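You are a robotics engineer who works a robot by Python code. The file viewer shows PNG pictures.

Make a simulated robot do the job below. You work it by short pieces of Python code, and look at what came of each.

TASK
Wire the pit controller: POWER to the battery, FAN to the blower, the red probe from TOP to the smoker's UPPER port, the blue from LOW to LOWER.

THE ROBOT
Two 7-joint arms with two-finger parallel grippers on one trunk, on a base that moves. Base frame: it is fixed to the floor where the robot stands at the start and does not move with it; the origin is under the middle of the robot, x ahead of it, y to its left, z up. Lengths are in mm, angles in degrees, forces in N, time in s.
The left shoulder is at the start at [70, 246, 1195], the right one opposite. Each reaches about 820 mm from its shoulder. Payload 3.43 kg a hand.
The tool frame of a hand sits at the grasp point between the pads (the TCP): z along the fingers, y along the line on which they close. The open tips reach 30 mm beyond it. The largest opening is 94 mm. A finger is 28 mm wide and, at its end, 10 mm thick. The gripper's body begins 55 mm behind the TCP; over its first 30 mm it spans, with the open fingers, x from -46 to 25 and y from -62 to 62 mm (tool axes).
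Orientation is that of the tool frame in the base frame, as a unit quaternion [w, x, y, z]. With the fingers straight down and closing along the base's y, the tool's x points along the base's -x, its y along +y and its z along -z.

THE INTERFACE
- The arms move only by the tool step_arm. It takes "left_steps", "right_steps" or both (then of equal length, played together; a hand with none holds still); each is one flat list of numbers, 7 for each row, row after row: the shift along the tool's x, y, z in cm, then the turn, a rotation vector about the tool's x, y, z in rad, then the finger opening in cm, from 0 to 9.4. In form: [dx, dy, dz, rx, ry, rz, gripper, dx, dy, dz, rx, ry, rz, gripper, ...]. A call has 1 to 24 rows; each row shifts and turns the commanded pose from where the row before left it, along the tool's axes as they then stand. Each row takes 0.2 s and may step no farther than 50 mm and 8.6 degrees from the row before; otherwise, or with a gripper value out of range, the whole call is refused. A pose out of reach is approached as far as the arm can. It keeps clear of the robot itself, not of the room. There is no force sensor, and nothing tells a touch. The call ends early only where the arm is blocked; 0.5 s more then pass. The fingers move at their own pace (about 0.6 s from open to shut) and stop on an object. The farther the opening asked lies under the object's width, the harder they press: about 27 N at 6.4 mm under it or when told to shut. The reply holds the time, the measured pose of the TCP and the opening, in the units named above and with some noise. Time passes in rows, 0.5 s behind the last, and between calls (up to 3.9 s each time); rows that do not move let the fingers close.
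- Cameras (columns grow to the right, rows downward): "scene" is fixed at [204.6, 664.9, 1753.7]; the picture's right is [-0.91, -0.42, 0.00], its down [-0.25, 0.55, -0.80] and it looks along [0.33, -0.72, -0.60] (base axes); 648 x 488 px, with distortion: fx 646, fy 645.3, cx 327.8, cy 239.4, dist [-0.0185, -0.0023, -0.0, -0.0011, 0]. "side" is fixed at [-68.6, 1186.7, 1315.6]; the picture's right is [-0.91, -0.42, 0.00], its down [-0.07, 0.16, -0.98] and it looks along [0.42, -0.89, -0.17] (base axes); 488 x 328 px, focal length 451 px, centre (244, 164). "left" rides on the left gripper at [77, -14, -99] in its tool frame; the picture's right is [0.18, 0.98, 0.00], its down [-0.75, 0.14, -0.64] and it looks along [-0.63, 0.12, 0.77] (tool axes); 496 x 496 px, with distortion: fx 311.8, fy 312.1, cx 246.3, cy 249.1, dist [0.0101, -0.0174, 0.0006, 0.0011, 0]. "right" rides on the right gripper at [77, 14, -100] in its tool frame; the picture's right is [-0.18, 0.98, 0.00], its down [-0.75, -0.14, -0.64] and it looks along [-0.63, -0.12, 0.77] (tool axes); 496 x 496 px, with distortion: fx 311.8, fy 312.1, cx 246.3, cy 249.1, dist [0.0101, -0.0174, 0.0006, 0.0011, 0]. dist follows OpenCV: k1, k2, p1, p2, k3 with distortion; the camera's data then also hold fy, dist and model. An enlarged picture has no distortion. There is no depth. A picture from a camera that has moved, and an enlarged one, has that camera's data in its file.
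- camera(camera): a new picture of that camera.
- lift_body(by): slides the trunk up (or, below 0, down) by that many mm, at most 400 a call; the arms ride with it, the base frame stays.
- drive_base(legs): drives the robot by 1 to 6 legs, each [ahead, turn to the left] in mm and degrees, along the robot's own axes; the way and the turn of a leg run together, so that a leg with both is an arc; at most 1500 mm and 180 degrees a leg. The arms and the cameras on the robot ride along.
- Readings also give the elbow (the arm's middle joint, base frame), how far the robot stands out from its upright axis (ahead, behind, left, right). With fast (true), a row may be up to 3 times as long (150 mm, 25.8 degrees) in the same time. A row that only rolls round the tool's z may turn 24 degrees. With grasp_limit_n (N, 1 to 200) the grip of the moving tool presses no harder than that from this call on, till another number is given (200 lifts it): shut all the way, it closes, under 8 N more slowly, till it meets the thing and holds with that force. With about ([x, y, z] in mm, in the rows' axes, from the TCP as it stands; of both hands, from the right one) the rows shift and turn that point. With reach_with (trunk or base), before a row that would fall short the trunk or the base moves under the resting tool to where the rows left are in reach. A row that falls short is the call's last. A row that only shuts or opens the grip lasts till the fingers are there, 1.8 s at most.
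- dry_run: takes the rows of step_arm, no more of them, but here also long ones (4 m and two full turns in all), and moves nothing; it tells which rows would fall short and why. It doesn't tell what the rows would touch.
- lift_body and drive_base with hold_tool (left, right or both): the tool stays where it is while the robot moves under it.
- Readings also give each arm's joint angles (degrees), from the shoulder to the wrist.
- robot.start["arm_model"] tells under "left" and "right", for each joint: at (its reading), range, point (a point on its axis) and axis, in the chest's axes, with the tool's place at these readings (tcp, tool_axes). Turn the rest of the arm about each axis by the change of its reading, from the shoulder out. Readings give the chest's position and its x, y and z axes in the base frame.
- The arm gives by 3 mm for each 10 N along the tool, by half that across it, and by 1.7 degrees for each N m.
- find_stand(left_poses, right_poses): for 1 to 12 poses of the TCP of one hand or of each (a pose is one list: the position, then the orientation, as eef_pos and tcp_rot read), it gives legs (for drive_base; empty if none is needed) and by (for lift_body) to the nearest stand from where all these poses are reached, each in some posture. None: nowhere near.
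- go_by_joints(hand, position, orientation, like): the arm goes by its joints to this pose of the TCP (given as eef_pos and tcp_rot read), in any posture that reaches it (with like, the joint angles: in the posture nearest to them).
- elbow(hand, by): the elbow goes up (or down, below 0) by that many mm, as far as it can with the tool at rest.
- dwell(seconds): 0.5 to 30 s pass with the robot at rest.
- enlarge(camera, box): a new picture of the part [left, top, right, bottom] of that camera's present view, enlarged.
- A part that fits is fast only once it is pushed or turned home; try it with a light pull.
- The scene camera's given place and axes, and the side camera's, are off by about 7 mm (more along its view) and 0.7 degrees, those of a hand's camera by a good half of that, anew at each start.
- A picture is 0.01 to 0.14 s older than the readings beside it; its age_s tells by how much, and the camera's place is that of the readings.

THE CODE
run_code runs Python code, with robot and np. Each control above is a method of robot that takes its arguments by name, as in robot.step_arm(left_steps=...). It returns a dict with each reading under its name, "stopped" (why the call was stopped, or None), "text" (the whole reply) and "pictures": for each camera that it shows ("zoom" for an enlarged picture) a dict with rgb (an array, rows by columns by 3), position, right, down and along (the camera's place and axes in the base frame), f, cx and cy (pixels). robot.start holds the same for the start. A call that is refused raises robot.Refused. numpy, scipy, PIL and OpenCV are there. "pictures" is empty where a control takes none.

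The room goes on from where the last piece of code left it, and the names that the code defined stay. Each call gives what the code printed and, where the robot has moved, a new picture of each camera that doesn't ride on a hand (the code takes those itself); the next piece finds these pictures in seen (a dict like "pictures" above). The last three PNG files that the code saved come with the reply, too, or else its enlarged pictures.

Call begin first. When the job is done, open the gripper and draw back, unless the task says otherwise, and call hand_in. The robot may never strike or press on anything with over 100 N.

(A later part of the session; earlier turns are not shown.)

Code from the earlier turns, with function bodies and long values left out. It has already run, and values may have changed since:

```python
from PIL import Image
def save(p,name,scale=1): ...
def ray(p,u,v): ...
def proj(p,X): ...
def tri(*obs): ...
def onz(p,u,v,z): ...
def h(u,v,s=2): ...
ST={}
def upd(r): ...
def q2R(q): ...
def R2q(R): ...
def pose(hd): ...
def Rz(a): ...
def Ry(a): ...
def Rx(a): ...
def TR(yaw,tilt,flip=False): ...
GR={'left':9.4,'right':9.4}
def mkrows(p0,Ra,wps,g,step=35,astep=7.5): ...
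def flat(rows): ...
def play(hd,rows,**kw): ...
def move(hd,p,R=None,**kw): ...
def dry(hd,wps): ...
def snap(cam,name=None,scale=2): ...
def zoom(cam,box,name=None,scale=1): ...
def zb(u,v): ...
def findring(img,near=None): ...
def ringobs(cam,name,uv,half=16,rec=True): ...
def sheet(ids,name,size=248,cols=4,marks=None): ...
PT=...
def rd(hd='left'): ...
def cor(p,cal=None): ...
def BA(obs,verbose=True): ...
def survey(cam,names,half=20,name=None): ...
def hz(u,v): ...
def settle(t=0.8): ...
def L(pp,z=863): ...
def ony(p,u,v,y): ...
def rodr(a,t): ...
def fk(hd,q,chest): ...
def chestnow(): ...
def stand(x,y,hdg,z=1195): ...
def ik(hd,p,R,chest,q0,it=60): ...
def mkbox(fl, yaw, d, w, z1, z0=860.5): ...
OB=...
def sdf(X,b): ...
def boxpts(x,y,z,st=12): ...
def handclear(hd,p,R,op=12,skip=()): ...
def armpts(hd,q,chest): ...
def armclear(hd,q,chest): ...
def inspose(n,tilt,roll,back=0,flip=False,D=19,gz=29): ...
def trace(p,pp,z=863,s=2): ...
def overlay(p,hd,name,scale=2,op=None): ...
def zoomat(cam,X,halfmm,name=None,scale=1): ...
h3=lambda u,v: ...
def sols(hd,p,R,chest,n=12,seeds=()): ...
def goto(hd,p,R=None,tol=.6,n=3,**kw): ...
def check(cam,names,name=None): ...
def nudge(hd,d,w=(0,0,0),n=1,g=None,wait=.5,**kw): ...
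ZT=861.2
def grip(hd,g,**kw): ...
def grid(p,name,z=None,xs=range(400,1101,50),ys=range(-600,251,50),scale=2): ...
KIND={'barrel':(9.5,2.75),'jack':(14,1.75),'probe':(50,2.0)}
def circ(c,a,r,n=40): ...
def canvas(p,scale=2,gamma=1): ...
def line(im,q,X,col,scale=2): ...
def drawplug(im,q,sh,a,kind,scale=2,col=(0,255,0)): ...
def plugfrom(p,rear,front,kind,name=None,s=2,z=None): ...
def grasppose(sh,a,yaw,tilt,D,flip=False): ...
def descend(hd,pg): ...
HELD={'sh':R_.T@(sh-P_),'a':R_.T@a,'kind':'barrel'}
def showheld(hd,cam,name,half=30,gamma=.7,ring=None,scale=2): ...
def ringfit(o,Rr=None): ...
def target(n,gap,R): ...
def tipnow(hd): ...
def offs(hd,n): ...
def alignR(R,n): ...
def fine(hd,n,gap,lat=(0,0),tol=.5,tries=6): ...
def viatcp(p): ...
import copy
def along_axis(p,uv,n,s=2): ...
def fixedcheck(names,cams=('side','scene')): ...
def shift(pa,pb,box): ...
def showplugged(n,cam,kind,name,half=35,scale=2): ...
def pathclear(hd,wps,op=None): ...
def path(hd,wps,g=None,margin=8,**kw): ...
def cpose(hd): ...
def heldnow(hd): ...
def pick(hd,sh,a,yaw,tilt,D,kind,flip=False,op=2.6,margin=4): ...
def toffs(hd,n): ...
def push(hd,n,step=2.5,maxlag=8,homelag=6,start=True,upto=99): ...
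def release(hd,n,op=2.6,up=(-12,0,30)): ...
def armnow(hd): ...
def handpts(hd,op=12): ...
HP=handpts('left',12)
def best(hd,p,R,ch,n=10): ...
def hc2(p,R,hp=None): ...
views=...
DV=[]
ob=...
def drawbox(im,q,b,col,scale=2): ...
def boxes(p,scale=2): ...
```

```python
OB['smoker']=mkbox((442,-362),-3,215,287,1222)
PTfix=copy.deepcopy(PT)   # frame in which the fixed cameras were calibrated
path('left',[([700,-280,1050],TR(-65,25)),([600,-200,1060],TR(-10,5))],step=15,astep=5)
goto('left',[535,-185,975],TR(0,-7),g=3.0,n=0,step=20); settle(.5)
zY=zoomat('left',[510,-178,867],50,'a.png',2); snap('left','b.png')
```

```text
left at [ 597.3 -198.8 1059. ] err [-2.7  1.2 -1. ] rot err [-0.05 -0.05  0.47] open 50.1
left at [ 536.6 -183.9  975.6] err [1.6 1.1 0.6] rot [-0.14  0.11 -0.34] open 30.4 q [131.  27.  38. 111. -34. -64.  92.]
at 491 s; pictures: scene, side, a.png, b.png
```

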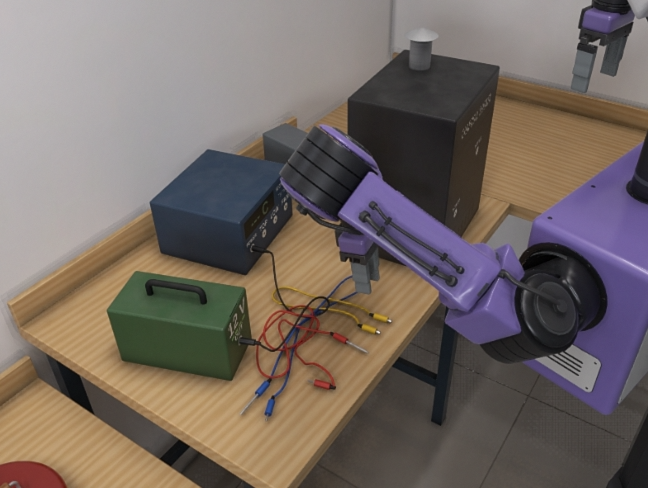

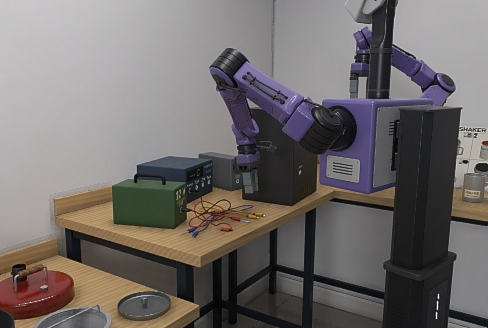

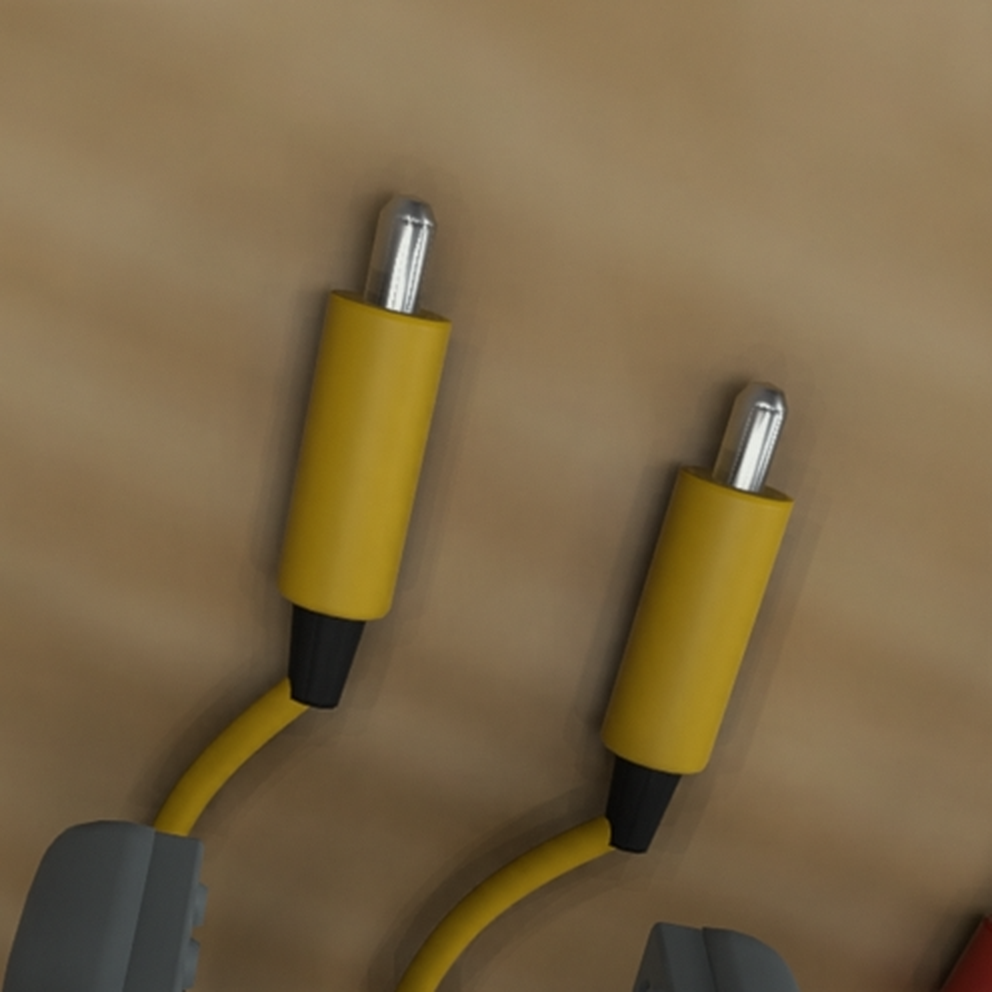

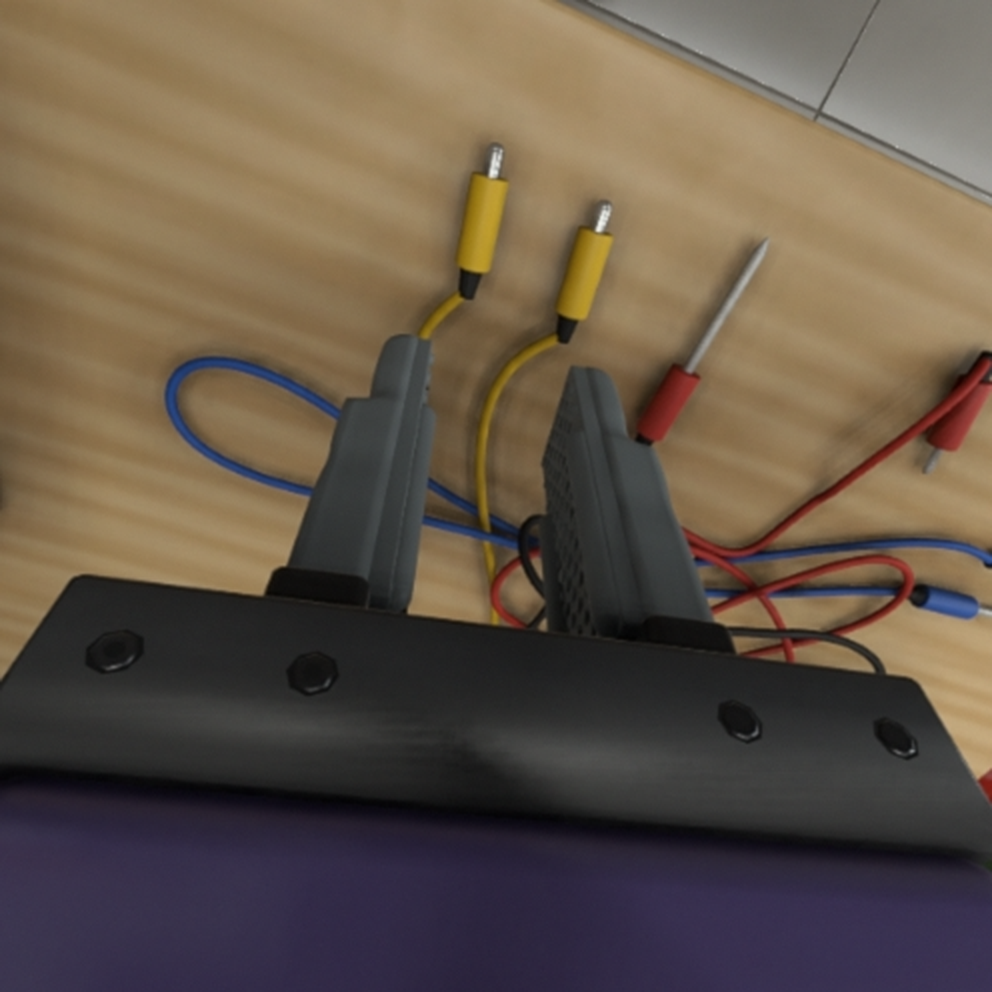

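```python
sh,a,yaw=plugfrom(zY,(334,603),(391,306),'barrel','a.png')
q_=cor(zY); print('tip,tail',(onz(q_,*h(411,197),ZT+6)-sh)@a,(onz(q_,*h(313,702),ZT+6)-sh)@a)
pg,Rg=grasppose(sh,a,yaw,7,22,True); print(pg,hc2(pg,Rg,handpts('left',26)))
dry('left',[(pg,Rg)])
pick('left',sh,a,yaw,7,22,'barrel',flip=True)
nudge('left',[-5,0,35],n=4)
showheld('left','left','b.png'); showheld('left','side','c.png',40,scale=3)
```

```text
shoulder [ 495.08 -191.68  867.2 ] yaw 178.5 len 28.0
tip,tail 9.330670054960917 -38.381246446802976
[ 520.72 -192.34  892.88] {'finger': (1.0, 'table'), 'body': (83.9, 'table'), 'neck': (137.2, 'table'), 'cam': (132.6, 'table'), 'wrist': (124.2, 'smoker')}
every row is in reach
left at [ 520.1 -191.2  908.1] err [-0.66 -0.36 -0.78] rot [ 0.13  0.22 -0.13] open 26.3 q [122.  23.  36. 110. -44. -55.  93.]
down [-0.66 -0.06 -1.08]
opening 10.3 [ 519.9 -190.8  891.8]
{'sh': array([22.71, -1.5 , 27.64]), 'a': array([0.99, 0.  , 0.12]), 'kind': 'barrel'}
at 501 s; pictures: scene, side, a.png, b.png, c.png
```

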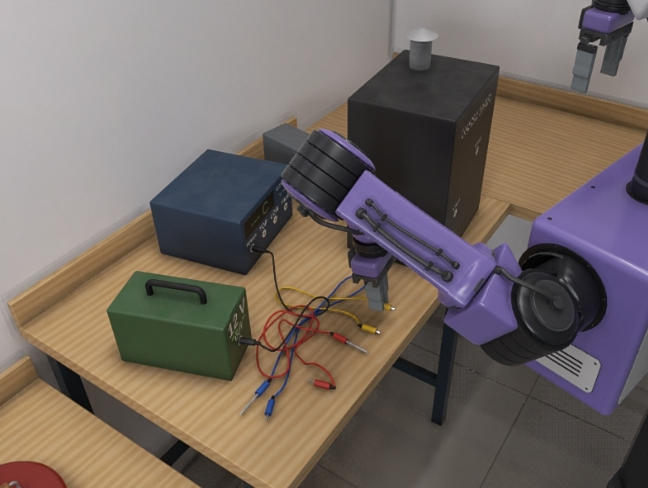

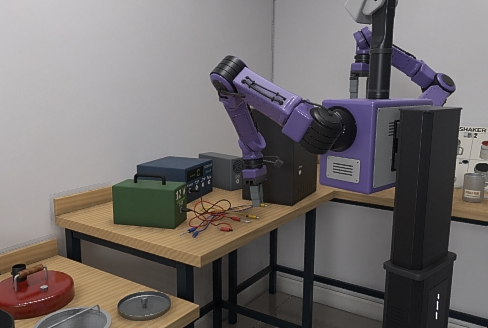

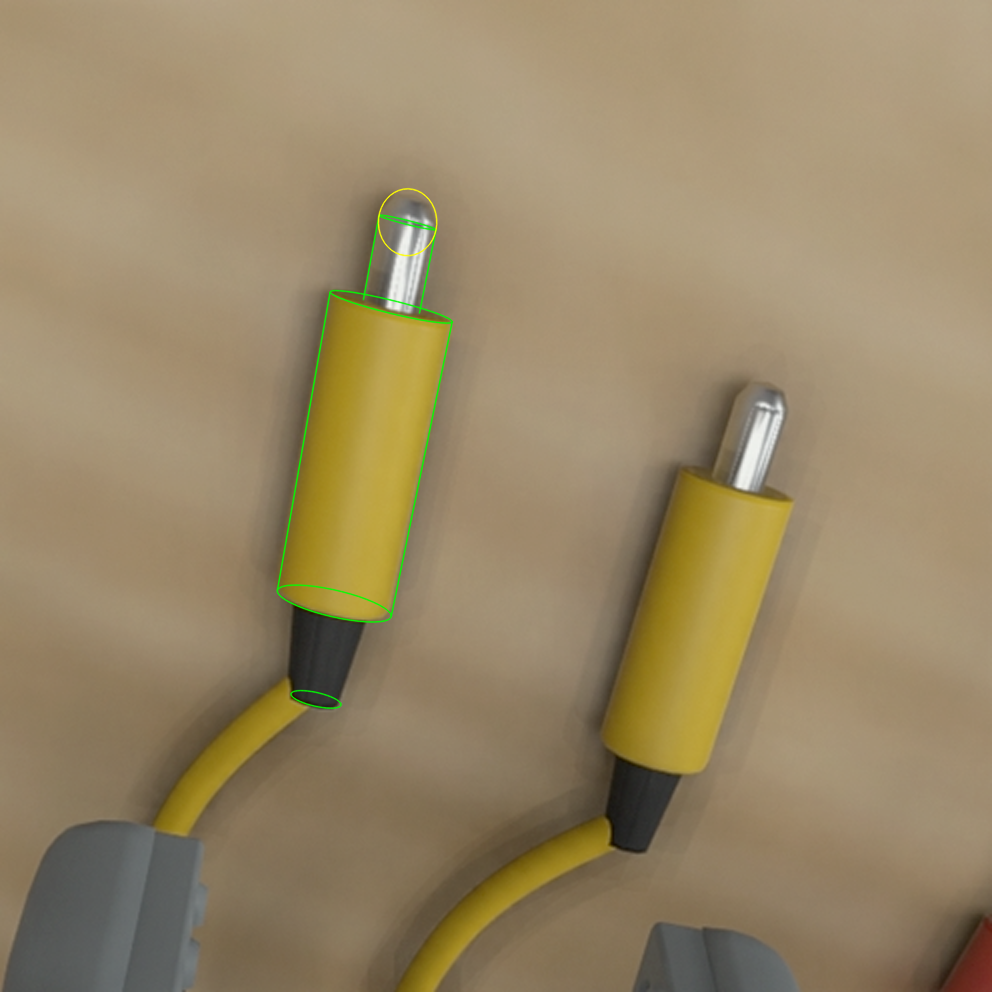

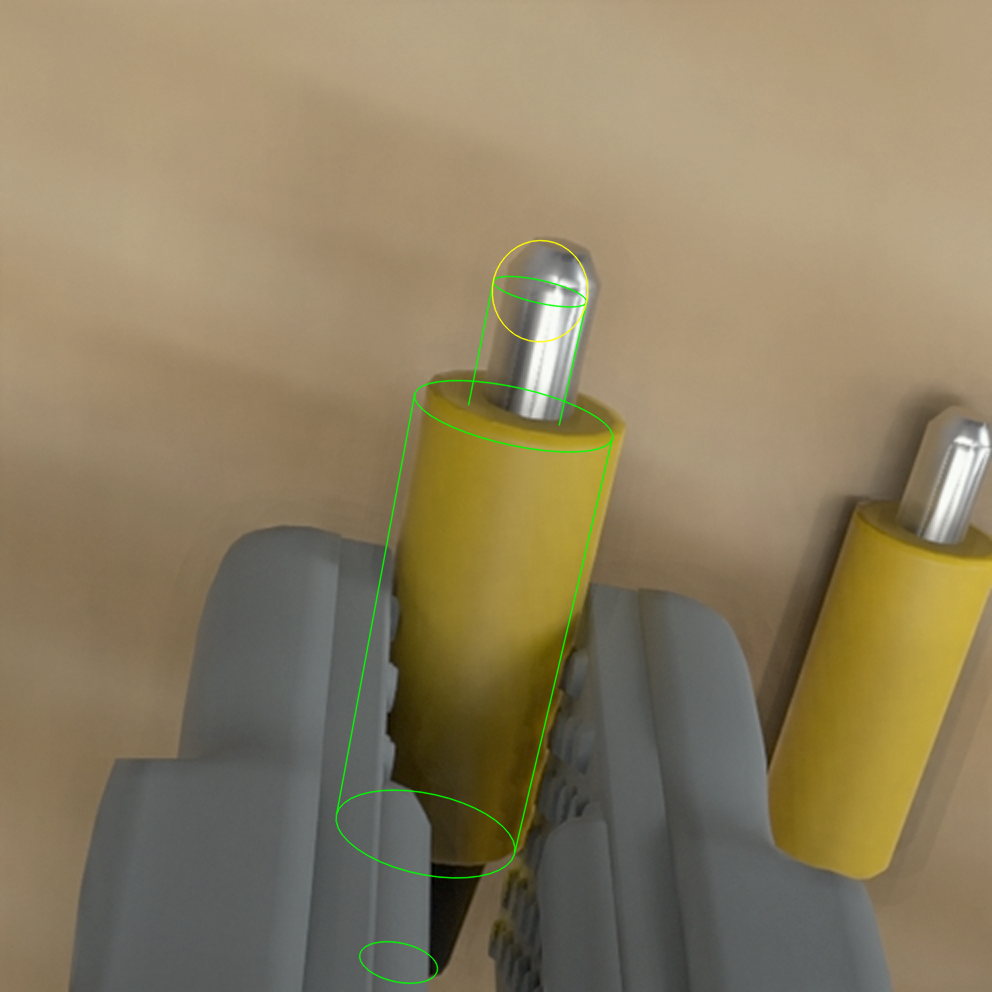

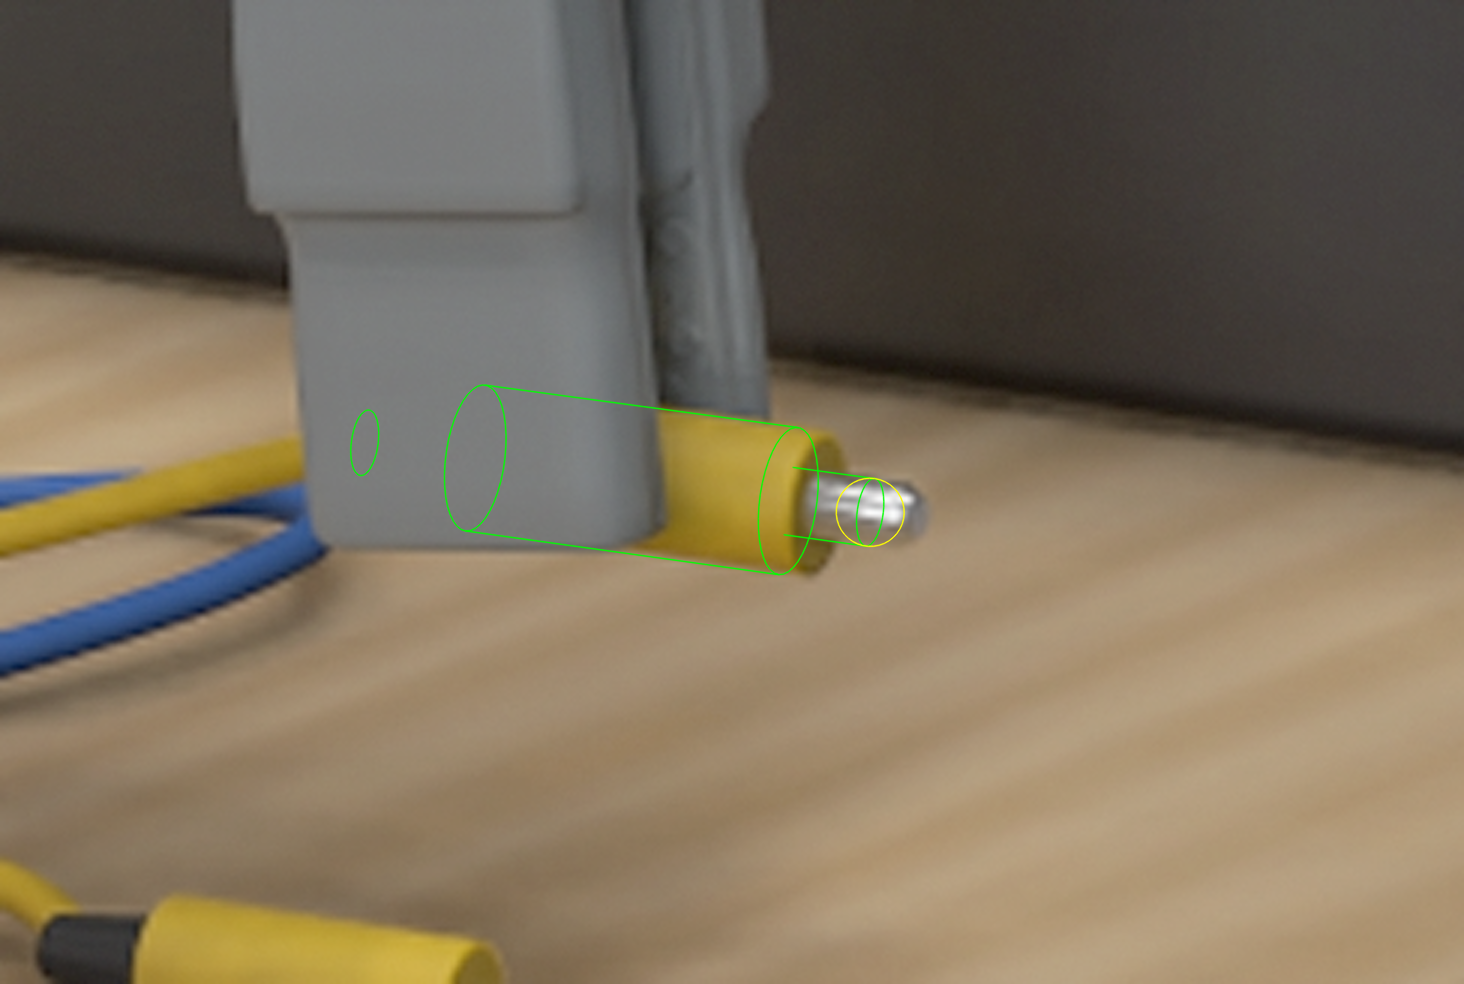

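```python
KIND['barrel']=(9.5,2.75)
HELD['sh']+=np.array([.65,.65,0])
Ry_=pose('left')[1]; R5=TR(0,5)
dry('left',[([480,-205,1100],Ry_),([480,-215,1250],R5),([500,-225,1400],TR(0,15))])
path('left',[([470,-205,1000],Ry_)],step=10); settle(.5); zoom('side',[180,160,280,240],'a.png',2)
path('left',[([465,-210,1090],Ry_)],step=10); settle(.5); zoom('side',[180,160,280,240],'b.png',2)
path('left',[([470,-215,1170],TR(0,0))],step=10); settle(.5); zoom('side',[180,160,280,240],'c.png',2)
```

```text
every row is in reach
left at [ 469.4 -205.5 1001.7] err [-0.6 -0.5  1.7] rot err [0. 0. 0.] open 10.3
left at [ 465.9 -209.9 1089.4] err [ 0.9  0.1 -0.6] rot err [0. 0. 0.] open 10.3
left at [ 470.  -213.7 1169.7] err [ 0.   1.3 -0.3] rot err [ 0.23  0.11 -0.23] open 10.3
at 510 s; pictures: scene, side, a.png, b.png, c.png
```

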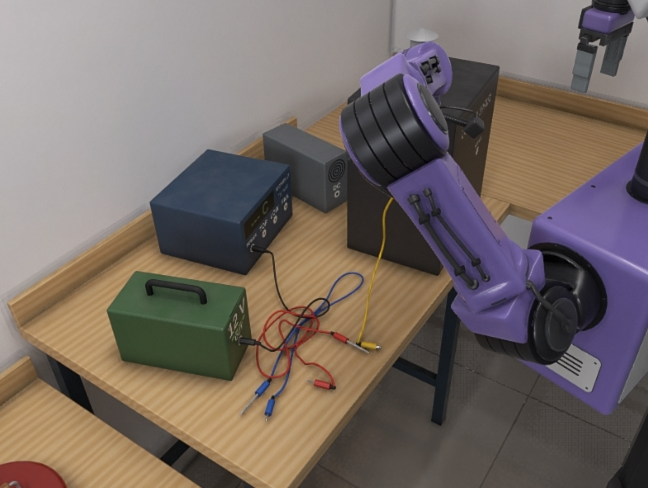

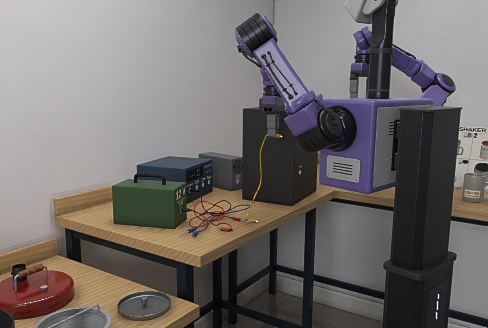

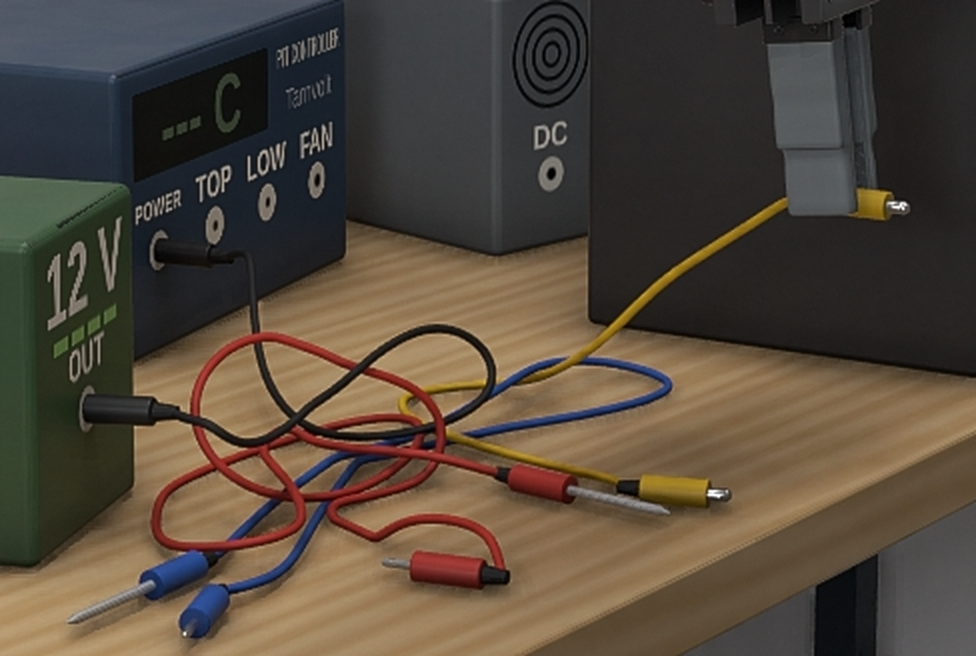

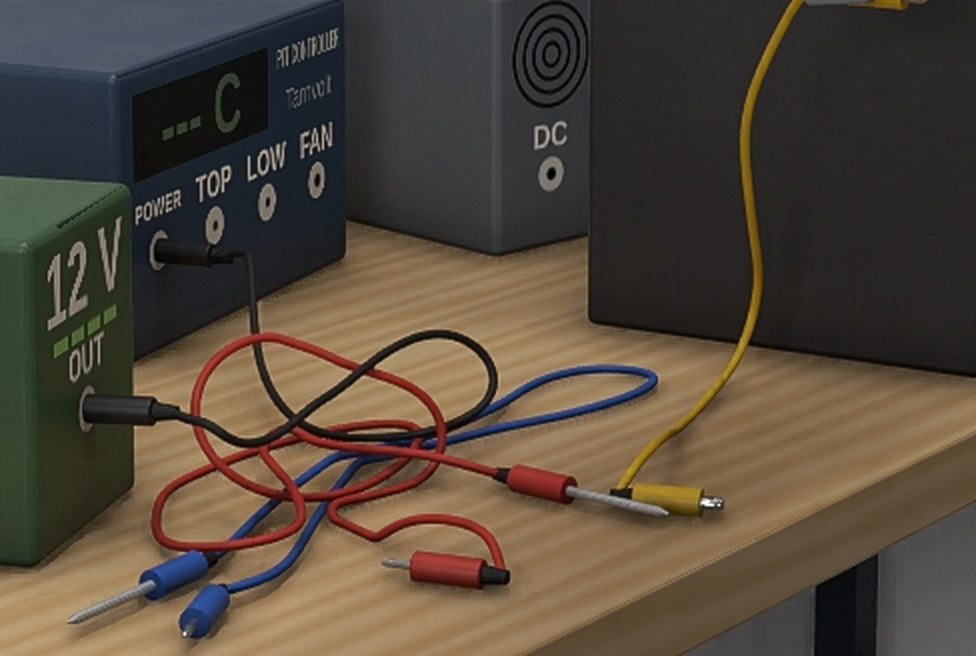

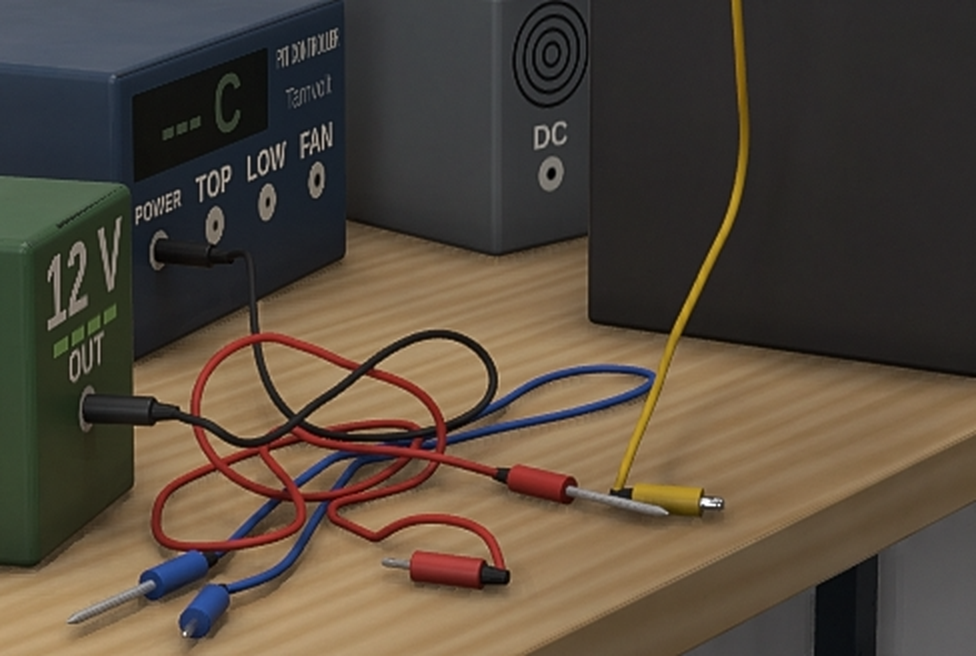

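```python
print(pose('left'), pose('right'))
print(HELD)
print(ST.keys())
p=snap('scene','s.png'); p=snap('side','d.png'); p=snap('left','l.png')
```

```text
(array([ 469.9, -213.7, 1169.7]), array([[-1.,  0., -0.],
       [ 0.,  1.,  0.],
       [ 0.,  0., -1.]])) (array([ 240.5, -538.6, 1286. ]), array([[-0.92,  0.38,  0.  ],
       [ 0.38,  0.92,  0.  ],
       [ 0.  ,  0.  , -1.  ]]))
{'sh': array([23.36, -0.85, 27.64]), 'a': array([0.99, 0.  , 0.12]), 'kind': 'barrel'}
dict_keys(['stopped', 'taken', 'clock', 'left_eef_pos', 'left_tcp_rot', 'left_opening', 'left_joint angles', 'left_elbow', 'right_eef_pos', 'right_tcp_rot', 'right_opening', 'right_joint angles', 'right_elbow', 'trunk travel left (down, up)', 'robot x, y, heading', 'stands out', 'chest position', 'chest axes', 'arm_model', "left joints allow a turn about the tool's z of", '3.26 times; it has an f, cx and cy of its own', '3.28 times; it has an f, cx and cy of its own', '4.87 times; it has an f, cx and cy of its own', 'left hand out of reach, approached as far as the arm can', '12.39 times; it has an f, cx and cy of its own', '12.37 times; it has an f, cx and cy of its own', '12.32 times; it has an f, cx and cy of its own', '12.34 times; it has an f, cx and cy of its own', '12.27 times; it has an f, cx and cy of its own', '12.22 times; it has an f, cx and cy of its own', '12.42 times; it has an f, cx and cy of its own', '11.97 times; it has an f, cx and cy of its own', '14.00 times; it has an f, cx and cy of its own', '13.23 times; it has an f, cx and cy of its own', '15.51 times; it has an f, cx and cy of its own', '1.80 times; it has an f, cx and cy of its own', '2.34 times; it has an f, cx and cy of its own', '15.47 times; it has an f, cx and cy of its own', '13.56 times; it has an f, cx and cy of its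 own', '15.43 times; it has an f, cx and cy of its own', '14.43 times; it has an f, cx and cy of its own', '15.19 times; it has an f, cx and cy of its own', '15.27 times; it has an f, cx and cy of its own', '13.35 times; it has an f, cx and cy of its own', '14.13 times; it has an f, cx and cy of its own', '13.78 times; it has an f, cx and cy of its own', '2.83 times; it has an f, cx and cy of its own', '2.10 times; it has an f, cx and cy of its own', '3.08 times; it has an f, cx and cy of its own', 'right hand out of reach, approached as far as the arm can', "right joints allow a turn about the tool's z of", '4.05 times; it has an f, cx and cy of its own', '4.37 times; it has an f, cx and cy of its own', '16.00 times; it has an f, cx and cy of its own', '15.35 times; it has an f, cx and cy of its own', '10.43 times; it has an f, cx and cy of its own', '2.56 times; it has an f, cx and cy of its own', '2.86 times; it has an f, cx and cy of its own', '3.45 times; it has an f, cx and cy of its own', '3.98 times; it has an f, cx and cy of its own', '3.44 times; it has an f, cx and cy of its own', '4.15 times; it has an f, cx and cy of its own', '12.62 times; it has an f, cx and cy of its own', '12.38 times; it has an f, cx and cy of its own', '3.12 times; it has an f, cx and cy of its own', '3.48 times; it has an f, cx and cy of its own', '11.63 times; it has an f, cx and cy of its own', '11.35 times; it has an f, cx and cy of its own', '10.96 times; it has an f, cx and cy of its own', '9.15 times; it has an f, cx and cy of its own', '8.82 times; it has an f, cx and cy of its own', '9.71 times; it has an f, cx and cy of its own', '9.39 times; it has an f, cx and cy of its own', '9.12 times; it has an f, cx and cy of its own', '8.49 times; it has an f, cx and cy of its own', '8.17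 times; it has an f, cx and cy of its own', '7.89 times; it has an f, cx and cy of its own', '7.28 times; it has an f, cx and cy of its own', '4.18 times; it has an f, cx and cy of its own', '14.58 times; it has an f, cx and cy of its own', '13.90 times; it has an f, cx and cy of its own', '4.19 times; it has an f, cx and cy of its own', '5.68 times; it has an f, cx and cy of its own', '14.55 times; it has an f, cx and cy of its own', '7.79 times; it has an f, cx and cy of its own', '10.91 times; it has an f, cx and cy of its own', '10.41 times; it has an f, cx and cy of its own', '3.96 times; it has an f, cx and cy of its own', '7.32 times; it has an f, cx and cy of its own', '4.20 times; it has an f, cx and cy of its own', '14.51 times; it has an f, cx and cy of its own', '3.95 times; it has an f, cx and cy of its own', '3.71 times; it has an f, cx and cy of its own', '2.98 times; it has an f, cx and cy of its own', '3.64 times; it has an f, cx and cy of its own', '8.93 times; it has an f, cx and cy of its own', '7.88 times; it has an f, cx and cy of its own', '12.30 times; it has an f, cx and cy of its own', '13.97 times; it has an f, cx and cy of its own', '11.79 times; it has an f, cx and cy of its own', '13.01 times; it has an f, cx and cy of its own', '10.27 times; it has an f, cx and cy of its own', '10.63 times; it has an f, cx and cy of its own', '8.11 times; it has an f, cx and cy of its own', '10.57 times; it has an f, cx and cy of its own', '8.59 times; it has an f, cx and cy of its own', '11.14 times; it has an f, cx and cy of its own', '7.45 times; it has an f, cx and cy of its own', '12.09 times; it has an f, cx and cy of its own', '8.35 times; it has an f, cx and cy of its own', '3.27 times; it has an f, cx and cy of its own', '3.63 times; it has an f, cx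 and cy of its own', '14.14 times; it has an f, cx and cy of its own', '4.10 times; it has an f, cx and cy of its own'])
at 510 s; pictures: s.png, d.png, l.png
```

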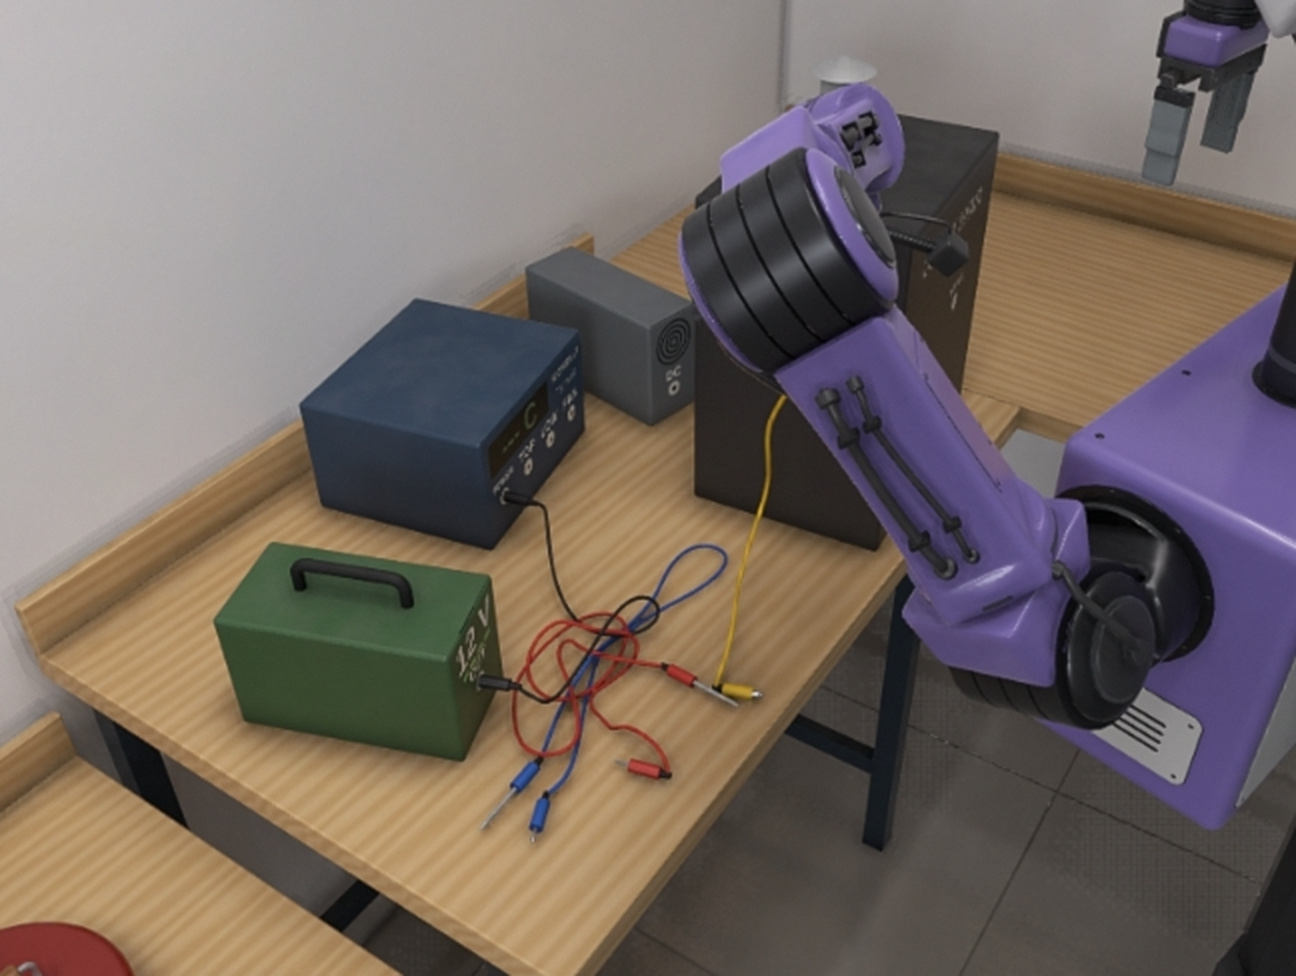

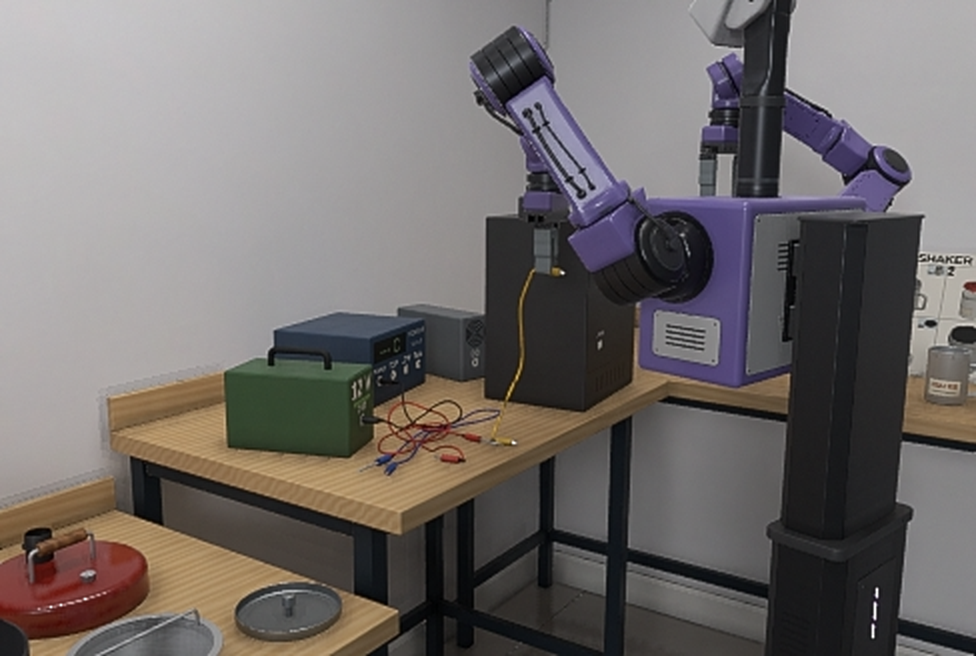

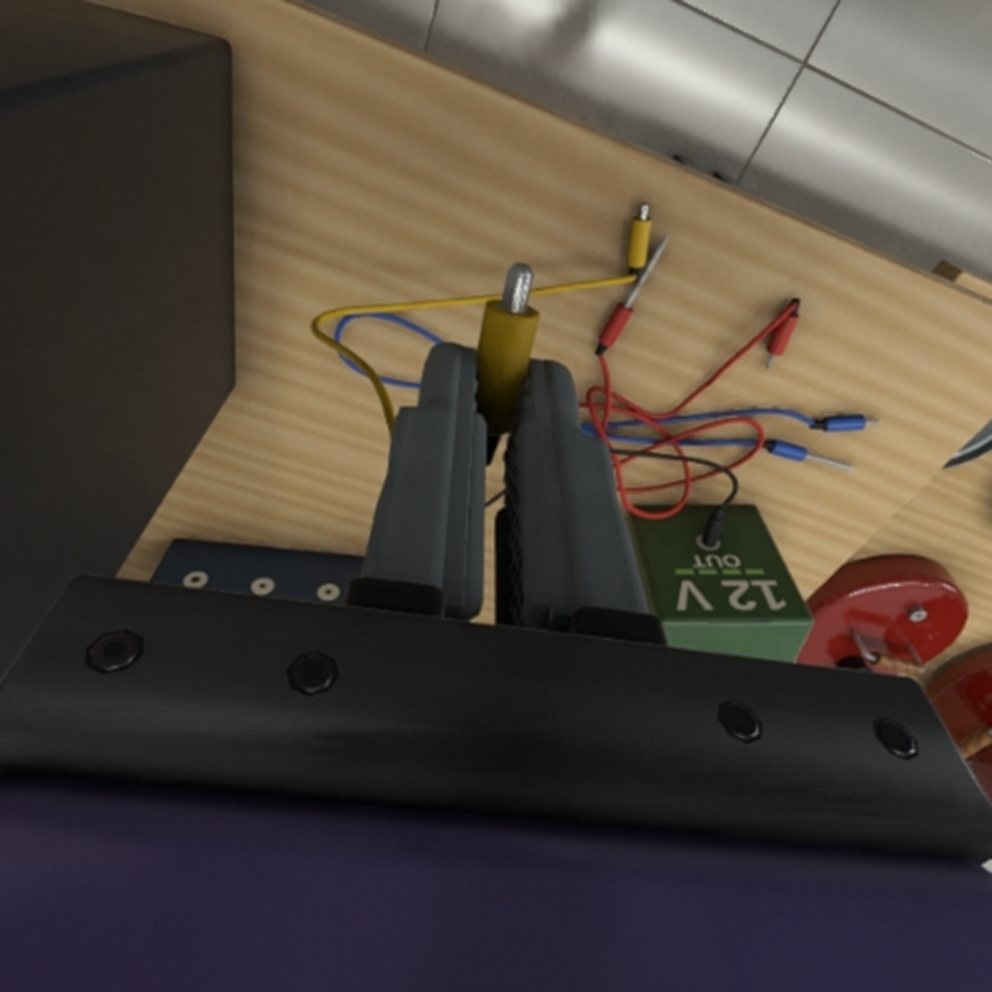

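```python
move('left',(480,-200,1215),TR(0,0),step=15); settle(.5)
p=snap('scene'); 
move('left',(485,-205,1290),TR(0,0),step=15); settle(1.0)
print(pose('left'),ST['left_joint angles'],armnow('left'))
z=zoom('side',[200,100,330,250],'d.png',1)
p=snap('left','l.png')
```

```text
left at [ 480.2 -200.6 1213.7] err [ 0.2 -0.6 -1.3] rot err [-0.34  0.   -0.11] open 10.3
left at [ 483.3 -204.3 1291. ] err [-1.7  0.7  1. ] rot err [ 0.23 -0.34  0.46] open 10.3
(array([ 483.7, -204.3, 1290.8]), array([[-1.  , -0.01,  0.01],
       [-0.01,  1.  ,  0.  ],
       [-0.01,  0.  , -1.  ]])) [158.4, 26.6, 57.0, 96.9, 4.6, -113.5, 113.4] (245.1, 'smoker')
at 515 s; pictures: scene, side, d.png, l.png
```

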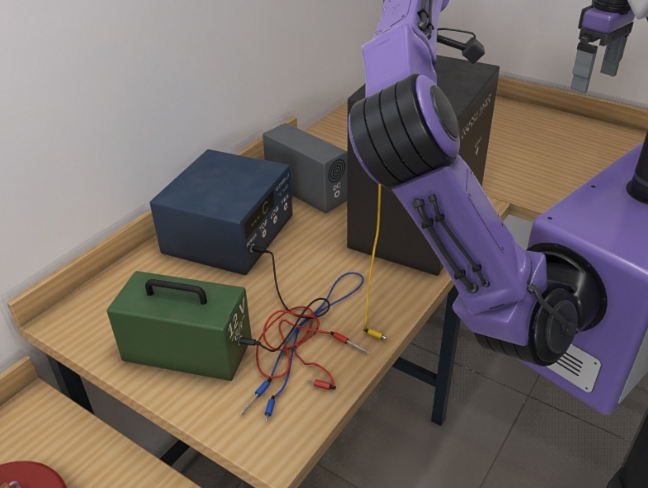

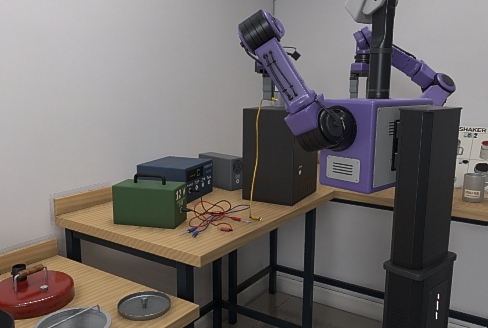

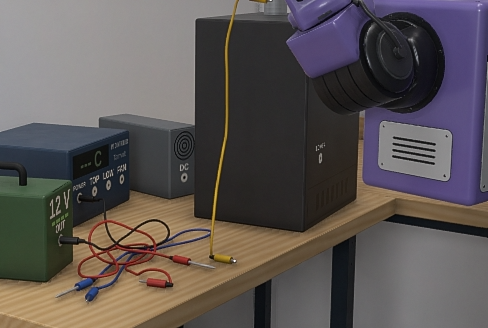

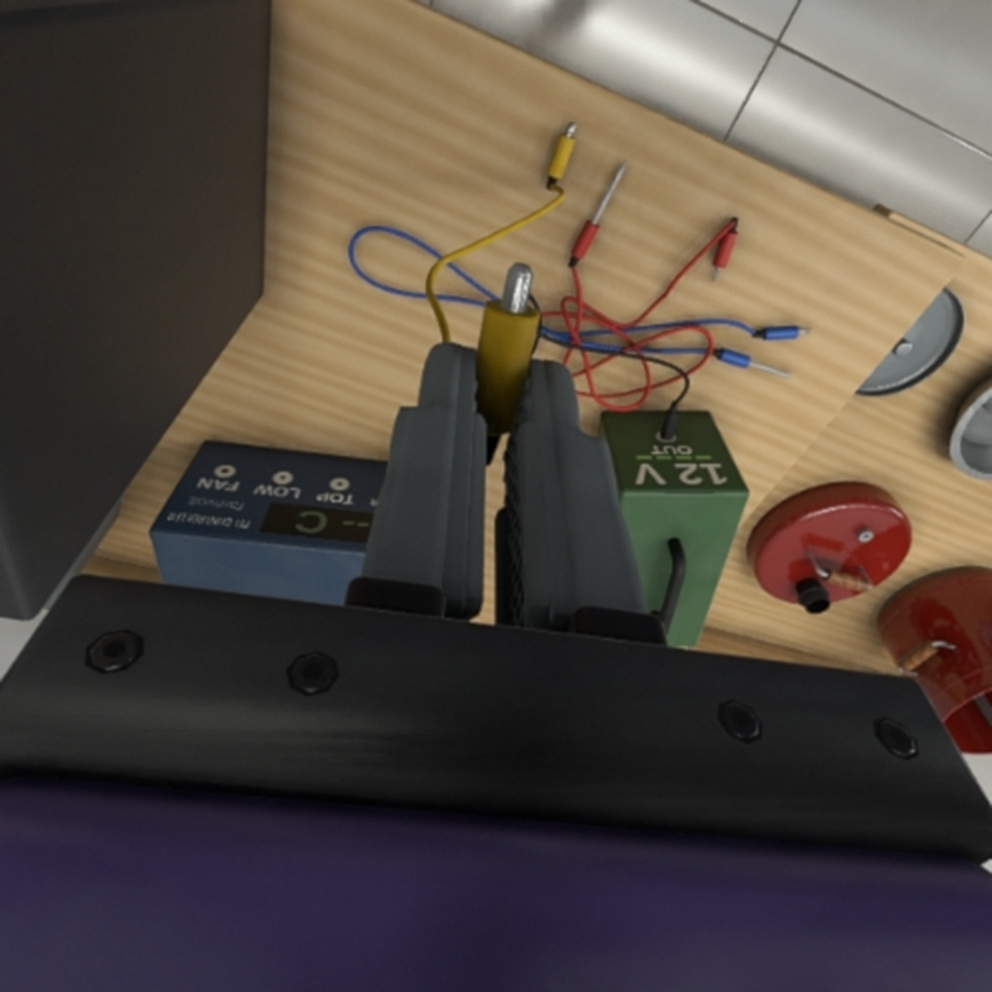

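```python
move('left',(495,-215,1340),TR(0,7),step=10); settle(.3)
move('left',(500,-225,1400),TR(0,15),step=12); settle(1.5)
print(pose('left'),ST['left_joint angles'],armnow('left'))
print(ST["left joints allow a turn about the tool's z of"])
z=zoom('side',[200,60,330,250],'d.png',1)
p=snap('left','l.png')
```

```text
left at [ 494.5 -215.2 1338.5] err [-0.5 -0.2 -1.5] rot err [-0.09  0.23 -0.35] open 10.3
Traceback (most recent call last):
  File "code87", line 1, in <module>
    move('left',(495,-215,1340),TR(0,7),step=10); settle(.3)
                                                  ~~~~~~^^^^
  File "code13", line 9, in settle
    def settle(t=0.8): upd(robot.dwell(seconds=t))
                           ~~~~~~~~~~~^^^^^^^^^^^
Refused: 0.3 is not a number from 0.5 to 30
at 521 s; pictures: scene, side
```

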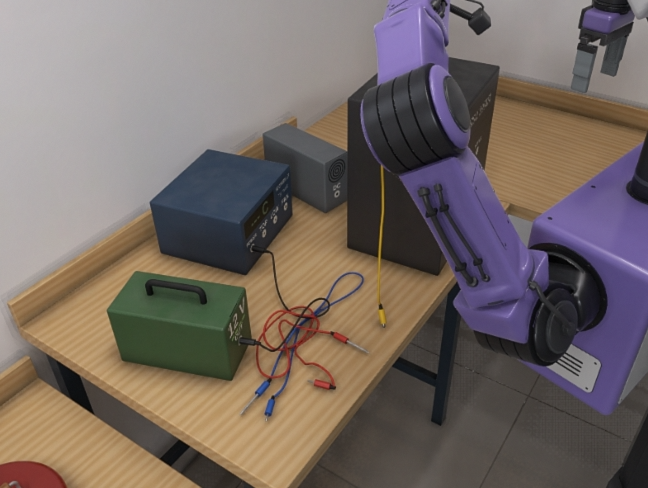

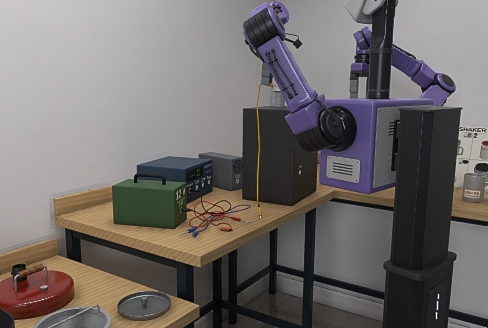

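```python
move('left',(500,-225,1400),TR(0,15),step=12); settle(.8)
print(ST['left_joint angles'],ST["left joints allow a turn about the tool's z of"])
R_=TR(0,15)
wps=[((500,-225,1400),R_@Rz(a)) for a in (60,120,180)]
r=dry('left',wps); print(pathclear('left',wps))
```

```text
left at [ 501.3 -224.1 1401.5] err [1.3 0.9 1.5] rot err [ 0.21 -0.06  0.14] open 10.3
[159.6, 17.6, 64.3, 76.8, 4.9, -130.5, 119.5] [330.0, -60.0]
every row is in reach
{'finger': (190.5, 'smoker'), 'body': (240.2, 'smoker'), 'neck': (299.0, 'smoker'), 'cam': (274.3, 'smoker'), 'wrist': (336.7, 'smoker')}
at 524 s; pictures: scene, side
```

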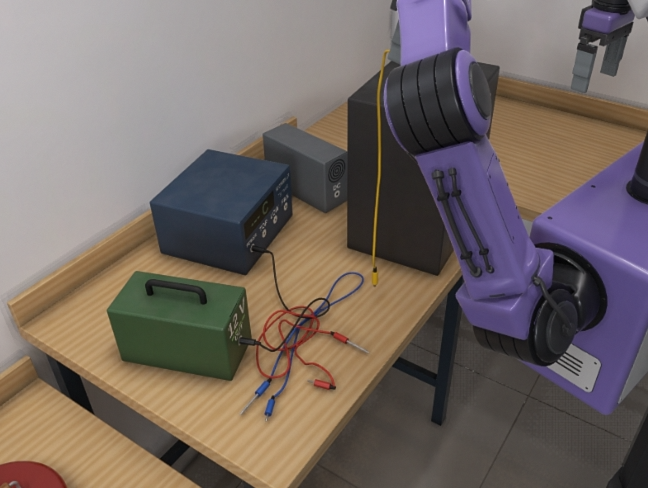

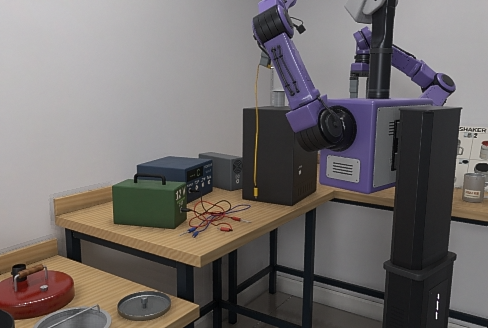

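```python
path('left',wps,astep=7.5); settle(.8)
print(ST['left_joint angles'],ST["left joints allow a turn about the tool's z of"], ST['robot x, y, heading'], ST['stands out'], pose('right')[0], ST['right_elbow'], ST['left_elbow'])
p=snap('left','l.png')
# evaluate candidate stands for the DC insertion
for stn in [(180,-181,-45),(200,-150,-45),(220,-120,-50),(160,-200,-40)]:
    ch=stand(*stn)
    out=[]
    for back in (0,14):
        p_,R_=inspose('DC',7,26,back,True,22,30)
        out.append(best('left',p_,R_,ch))
    print(stn,out)
```

```text
left at [ 500.7 -224.5 1400.4] err [0.7 0.5 0.4] rot err [ 0.01  0.18 -0.11] open 10.3
[146.7, 21.0, 83.0, 76.6, 3.7, -146.6, -41.2] [150.0, -240.0] [79.1, -138.9, -22.6] [484.0, 272.0, 393.0, 588.0] [ 240.5 -538.7 1286. ] [-19.2, -657.9, 1301.7] [412.1, 71.7, 1426.3]
(180, -181, -45) [[(39, (9.0, 'smoker'), [122.0, 22.0, 24.0, 90.0, -20.0, -25.0, -133.0])], [(49, (-5.9, 'smoker'), [121.0, 27.0, 29.0, 93.0, -37.0, -26.0, -119.0])]]
(200, -150, -45) [[(57, (7.6, 'smoker'), [81.0, 41.0, 87.0, 87.0, -78.0, -63.0, -89.0])], [(39, (-4.8, 'smoker'), [122.0, 16.0, 24.0, 90.0, -18.0, -22.0, -130.0])]]
(220, -120, -50) [[(54, (8.0, 'smoker'), [86.0, 43.0, 80.0, 90.0, -79.0, -59.0, -84.0])], [(51, (-4.9, 'smoker'), [84.0, 44.0, 83.0, 93.0, -82.0, -61.0, -81.0])]]
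(160, -200, -40) [[(43, (8.5, 'smoker'), [115.0, 24.0, 33.0, 83.0, -28.0, -32.0, -129.0])], [(43, (-4.9, 'smoker'), [118.0, 22.0, 31.0, 87.0, -26.0, -29.0, -129.0])]]
at 533 s; pictures: scene, side, l.png
```

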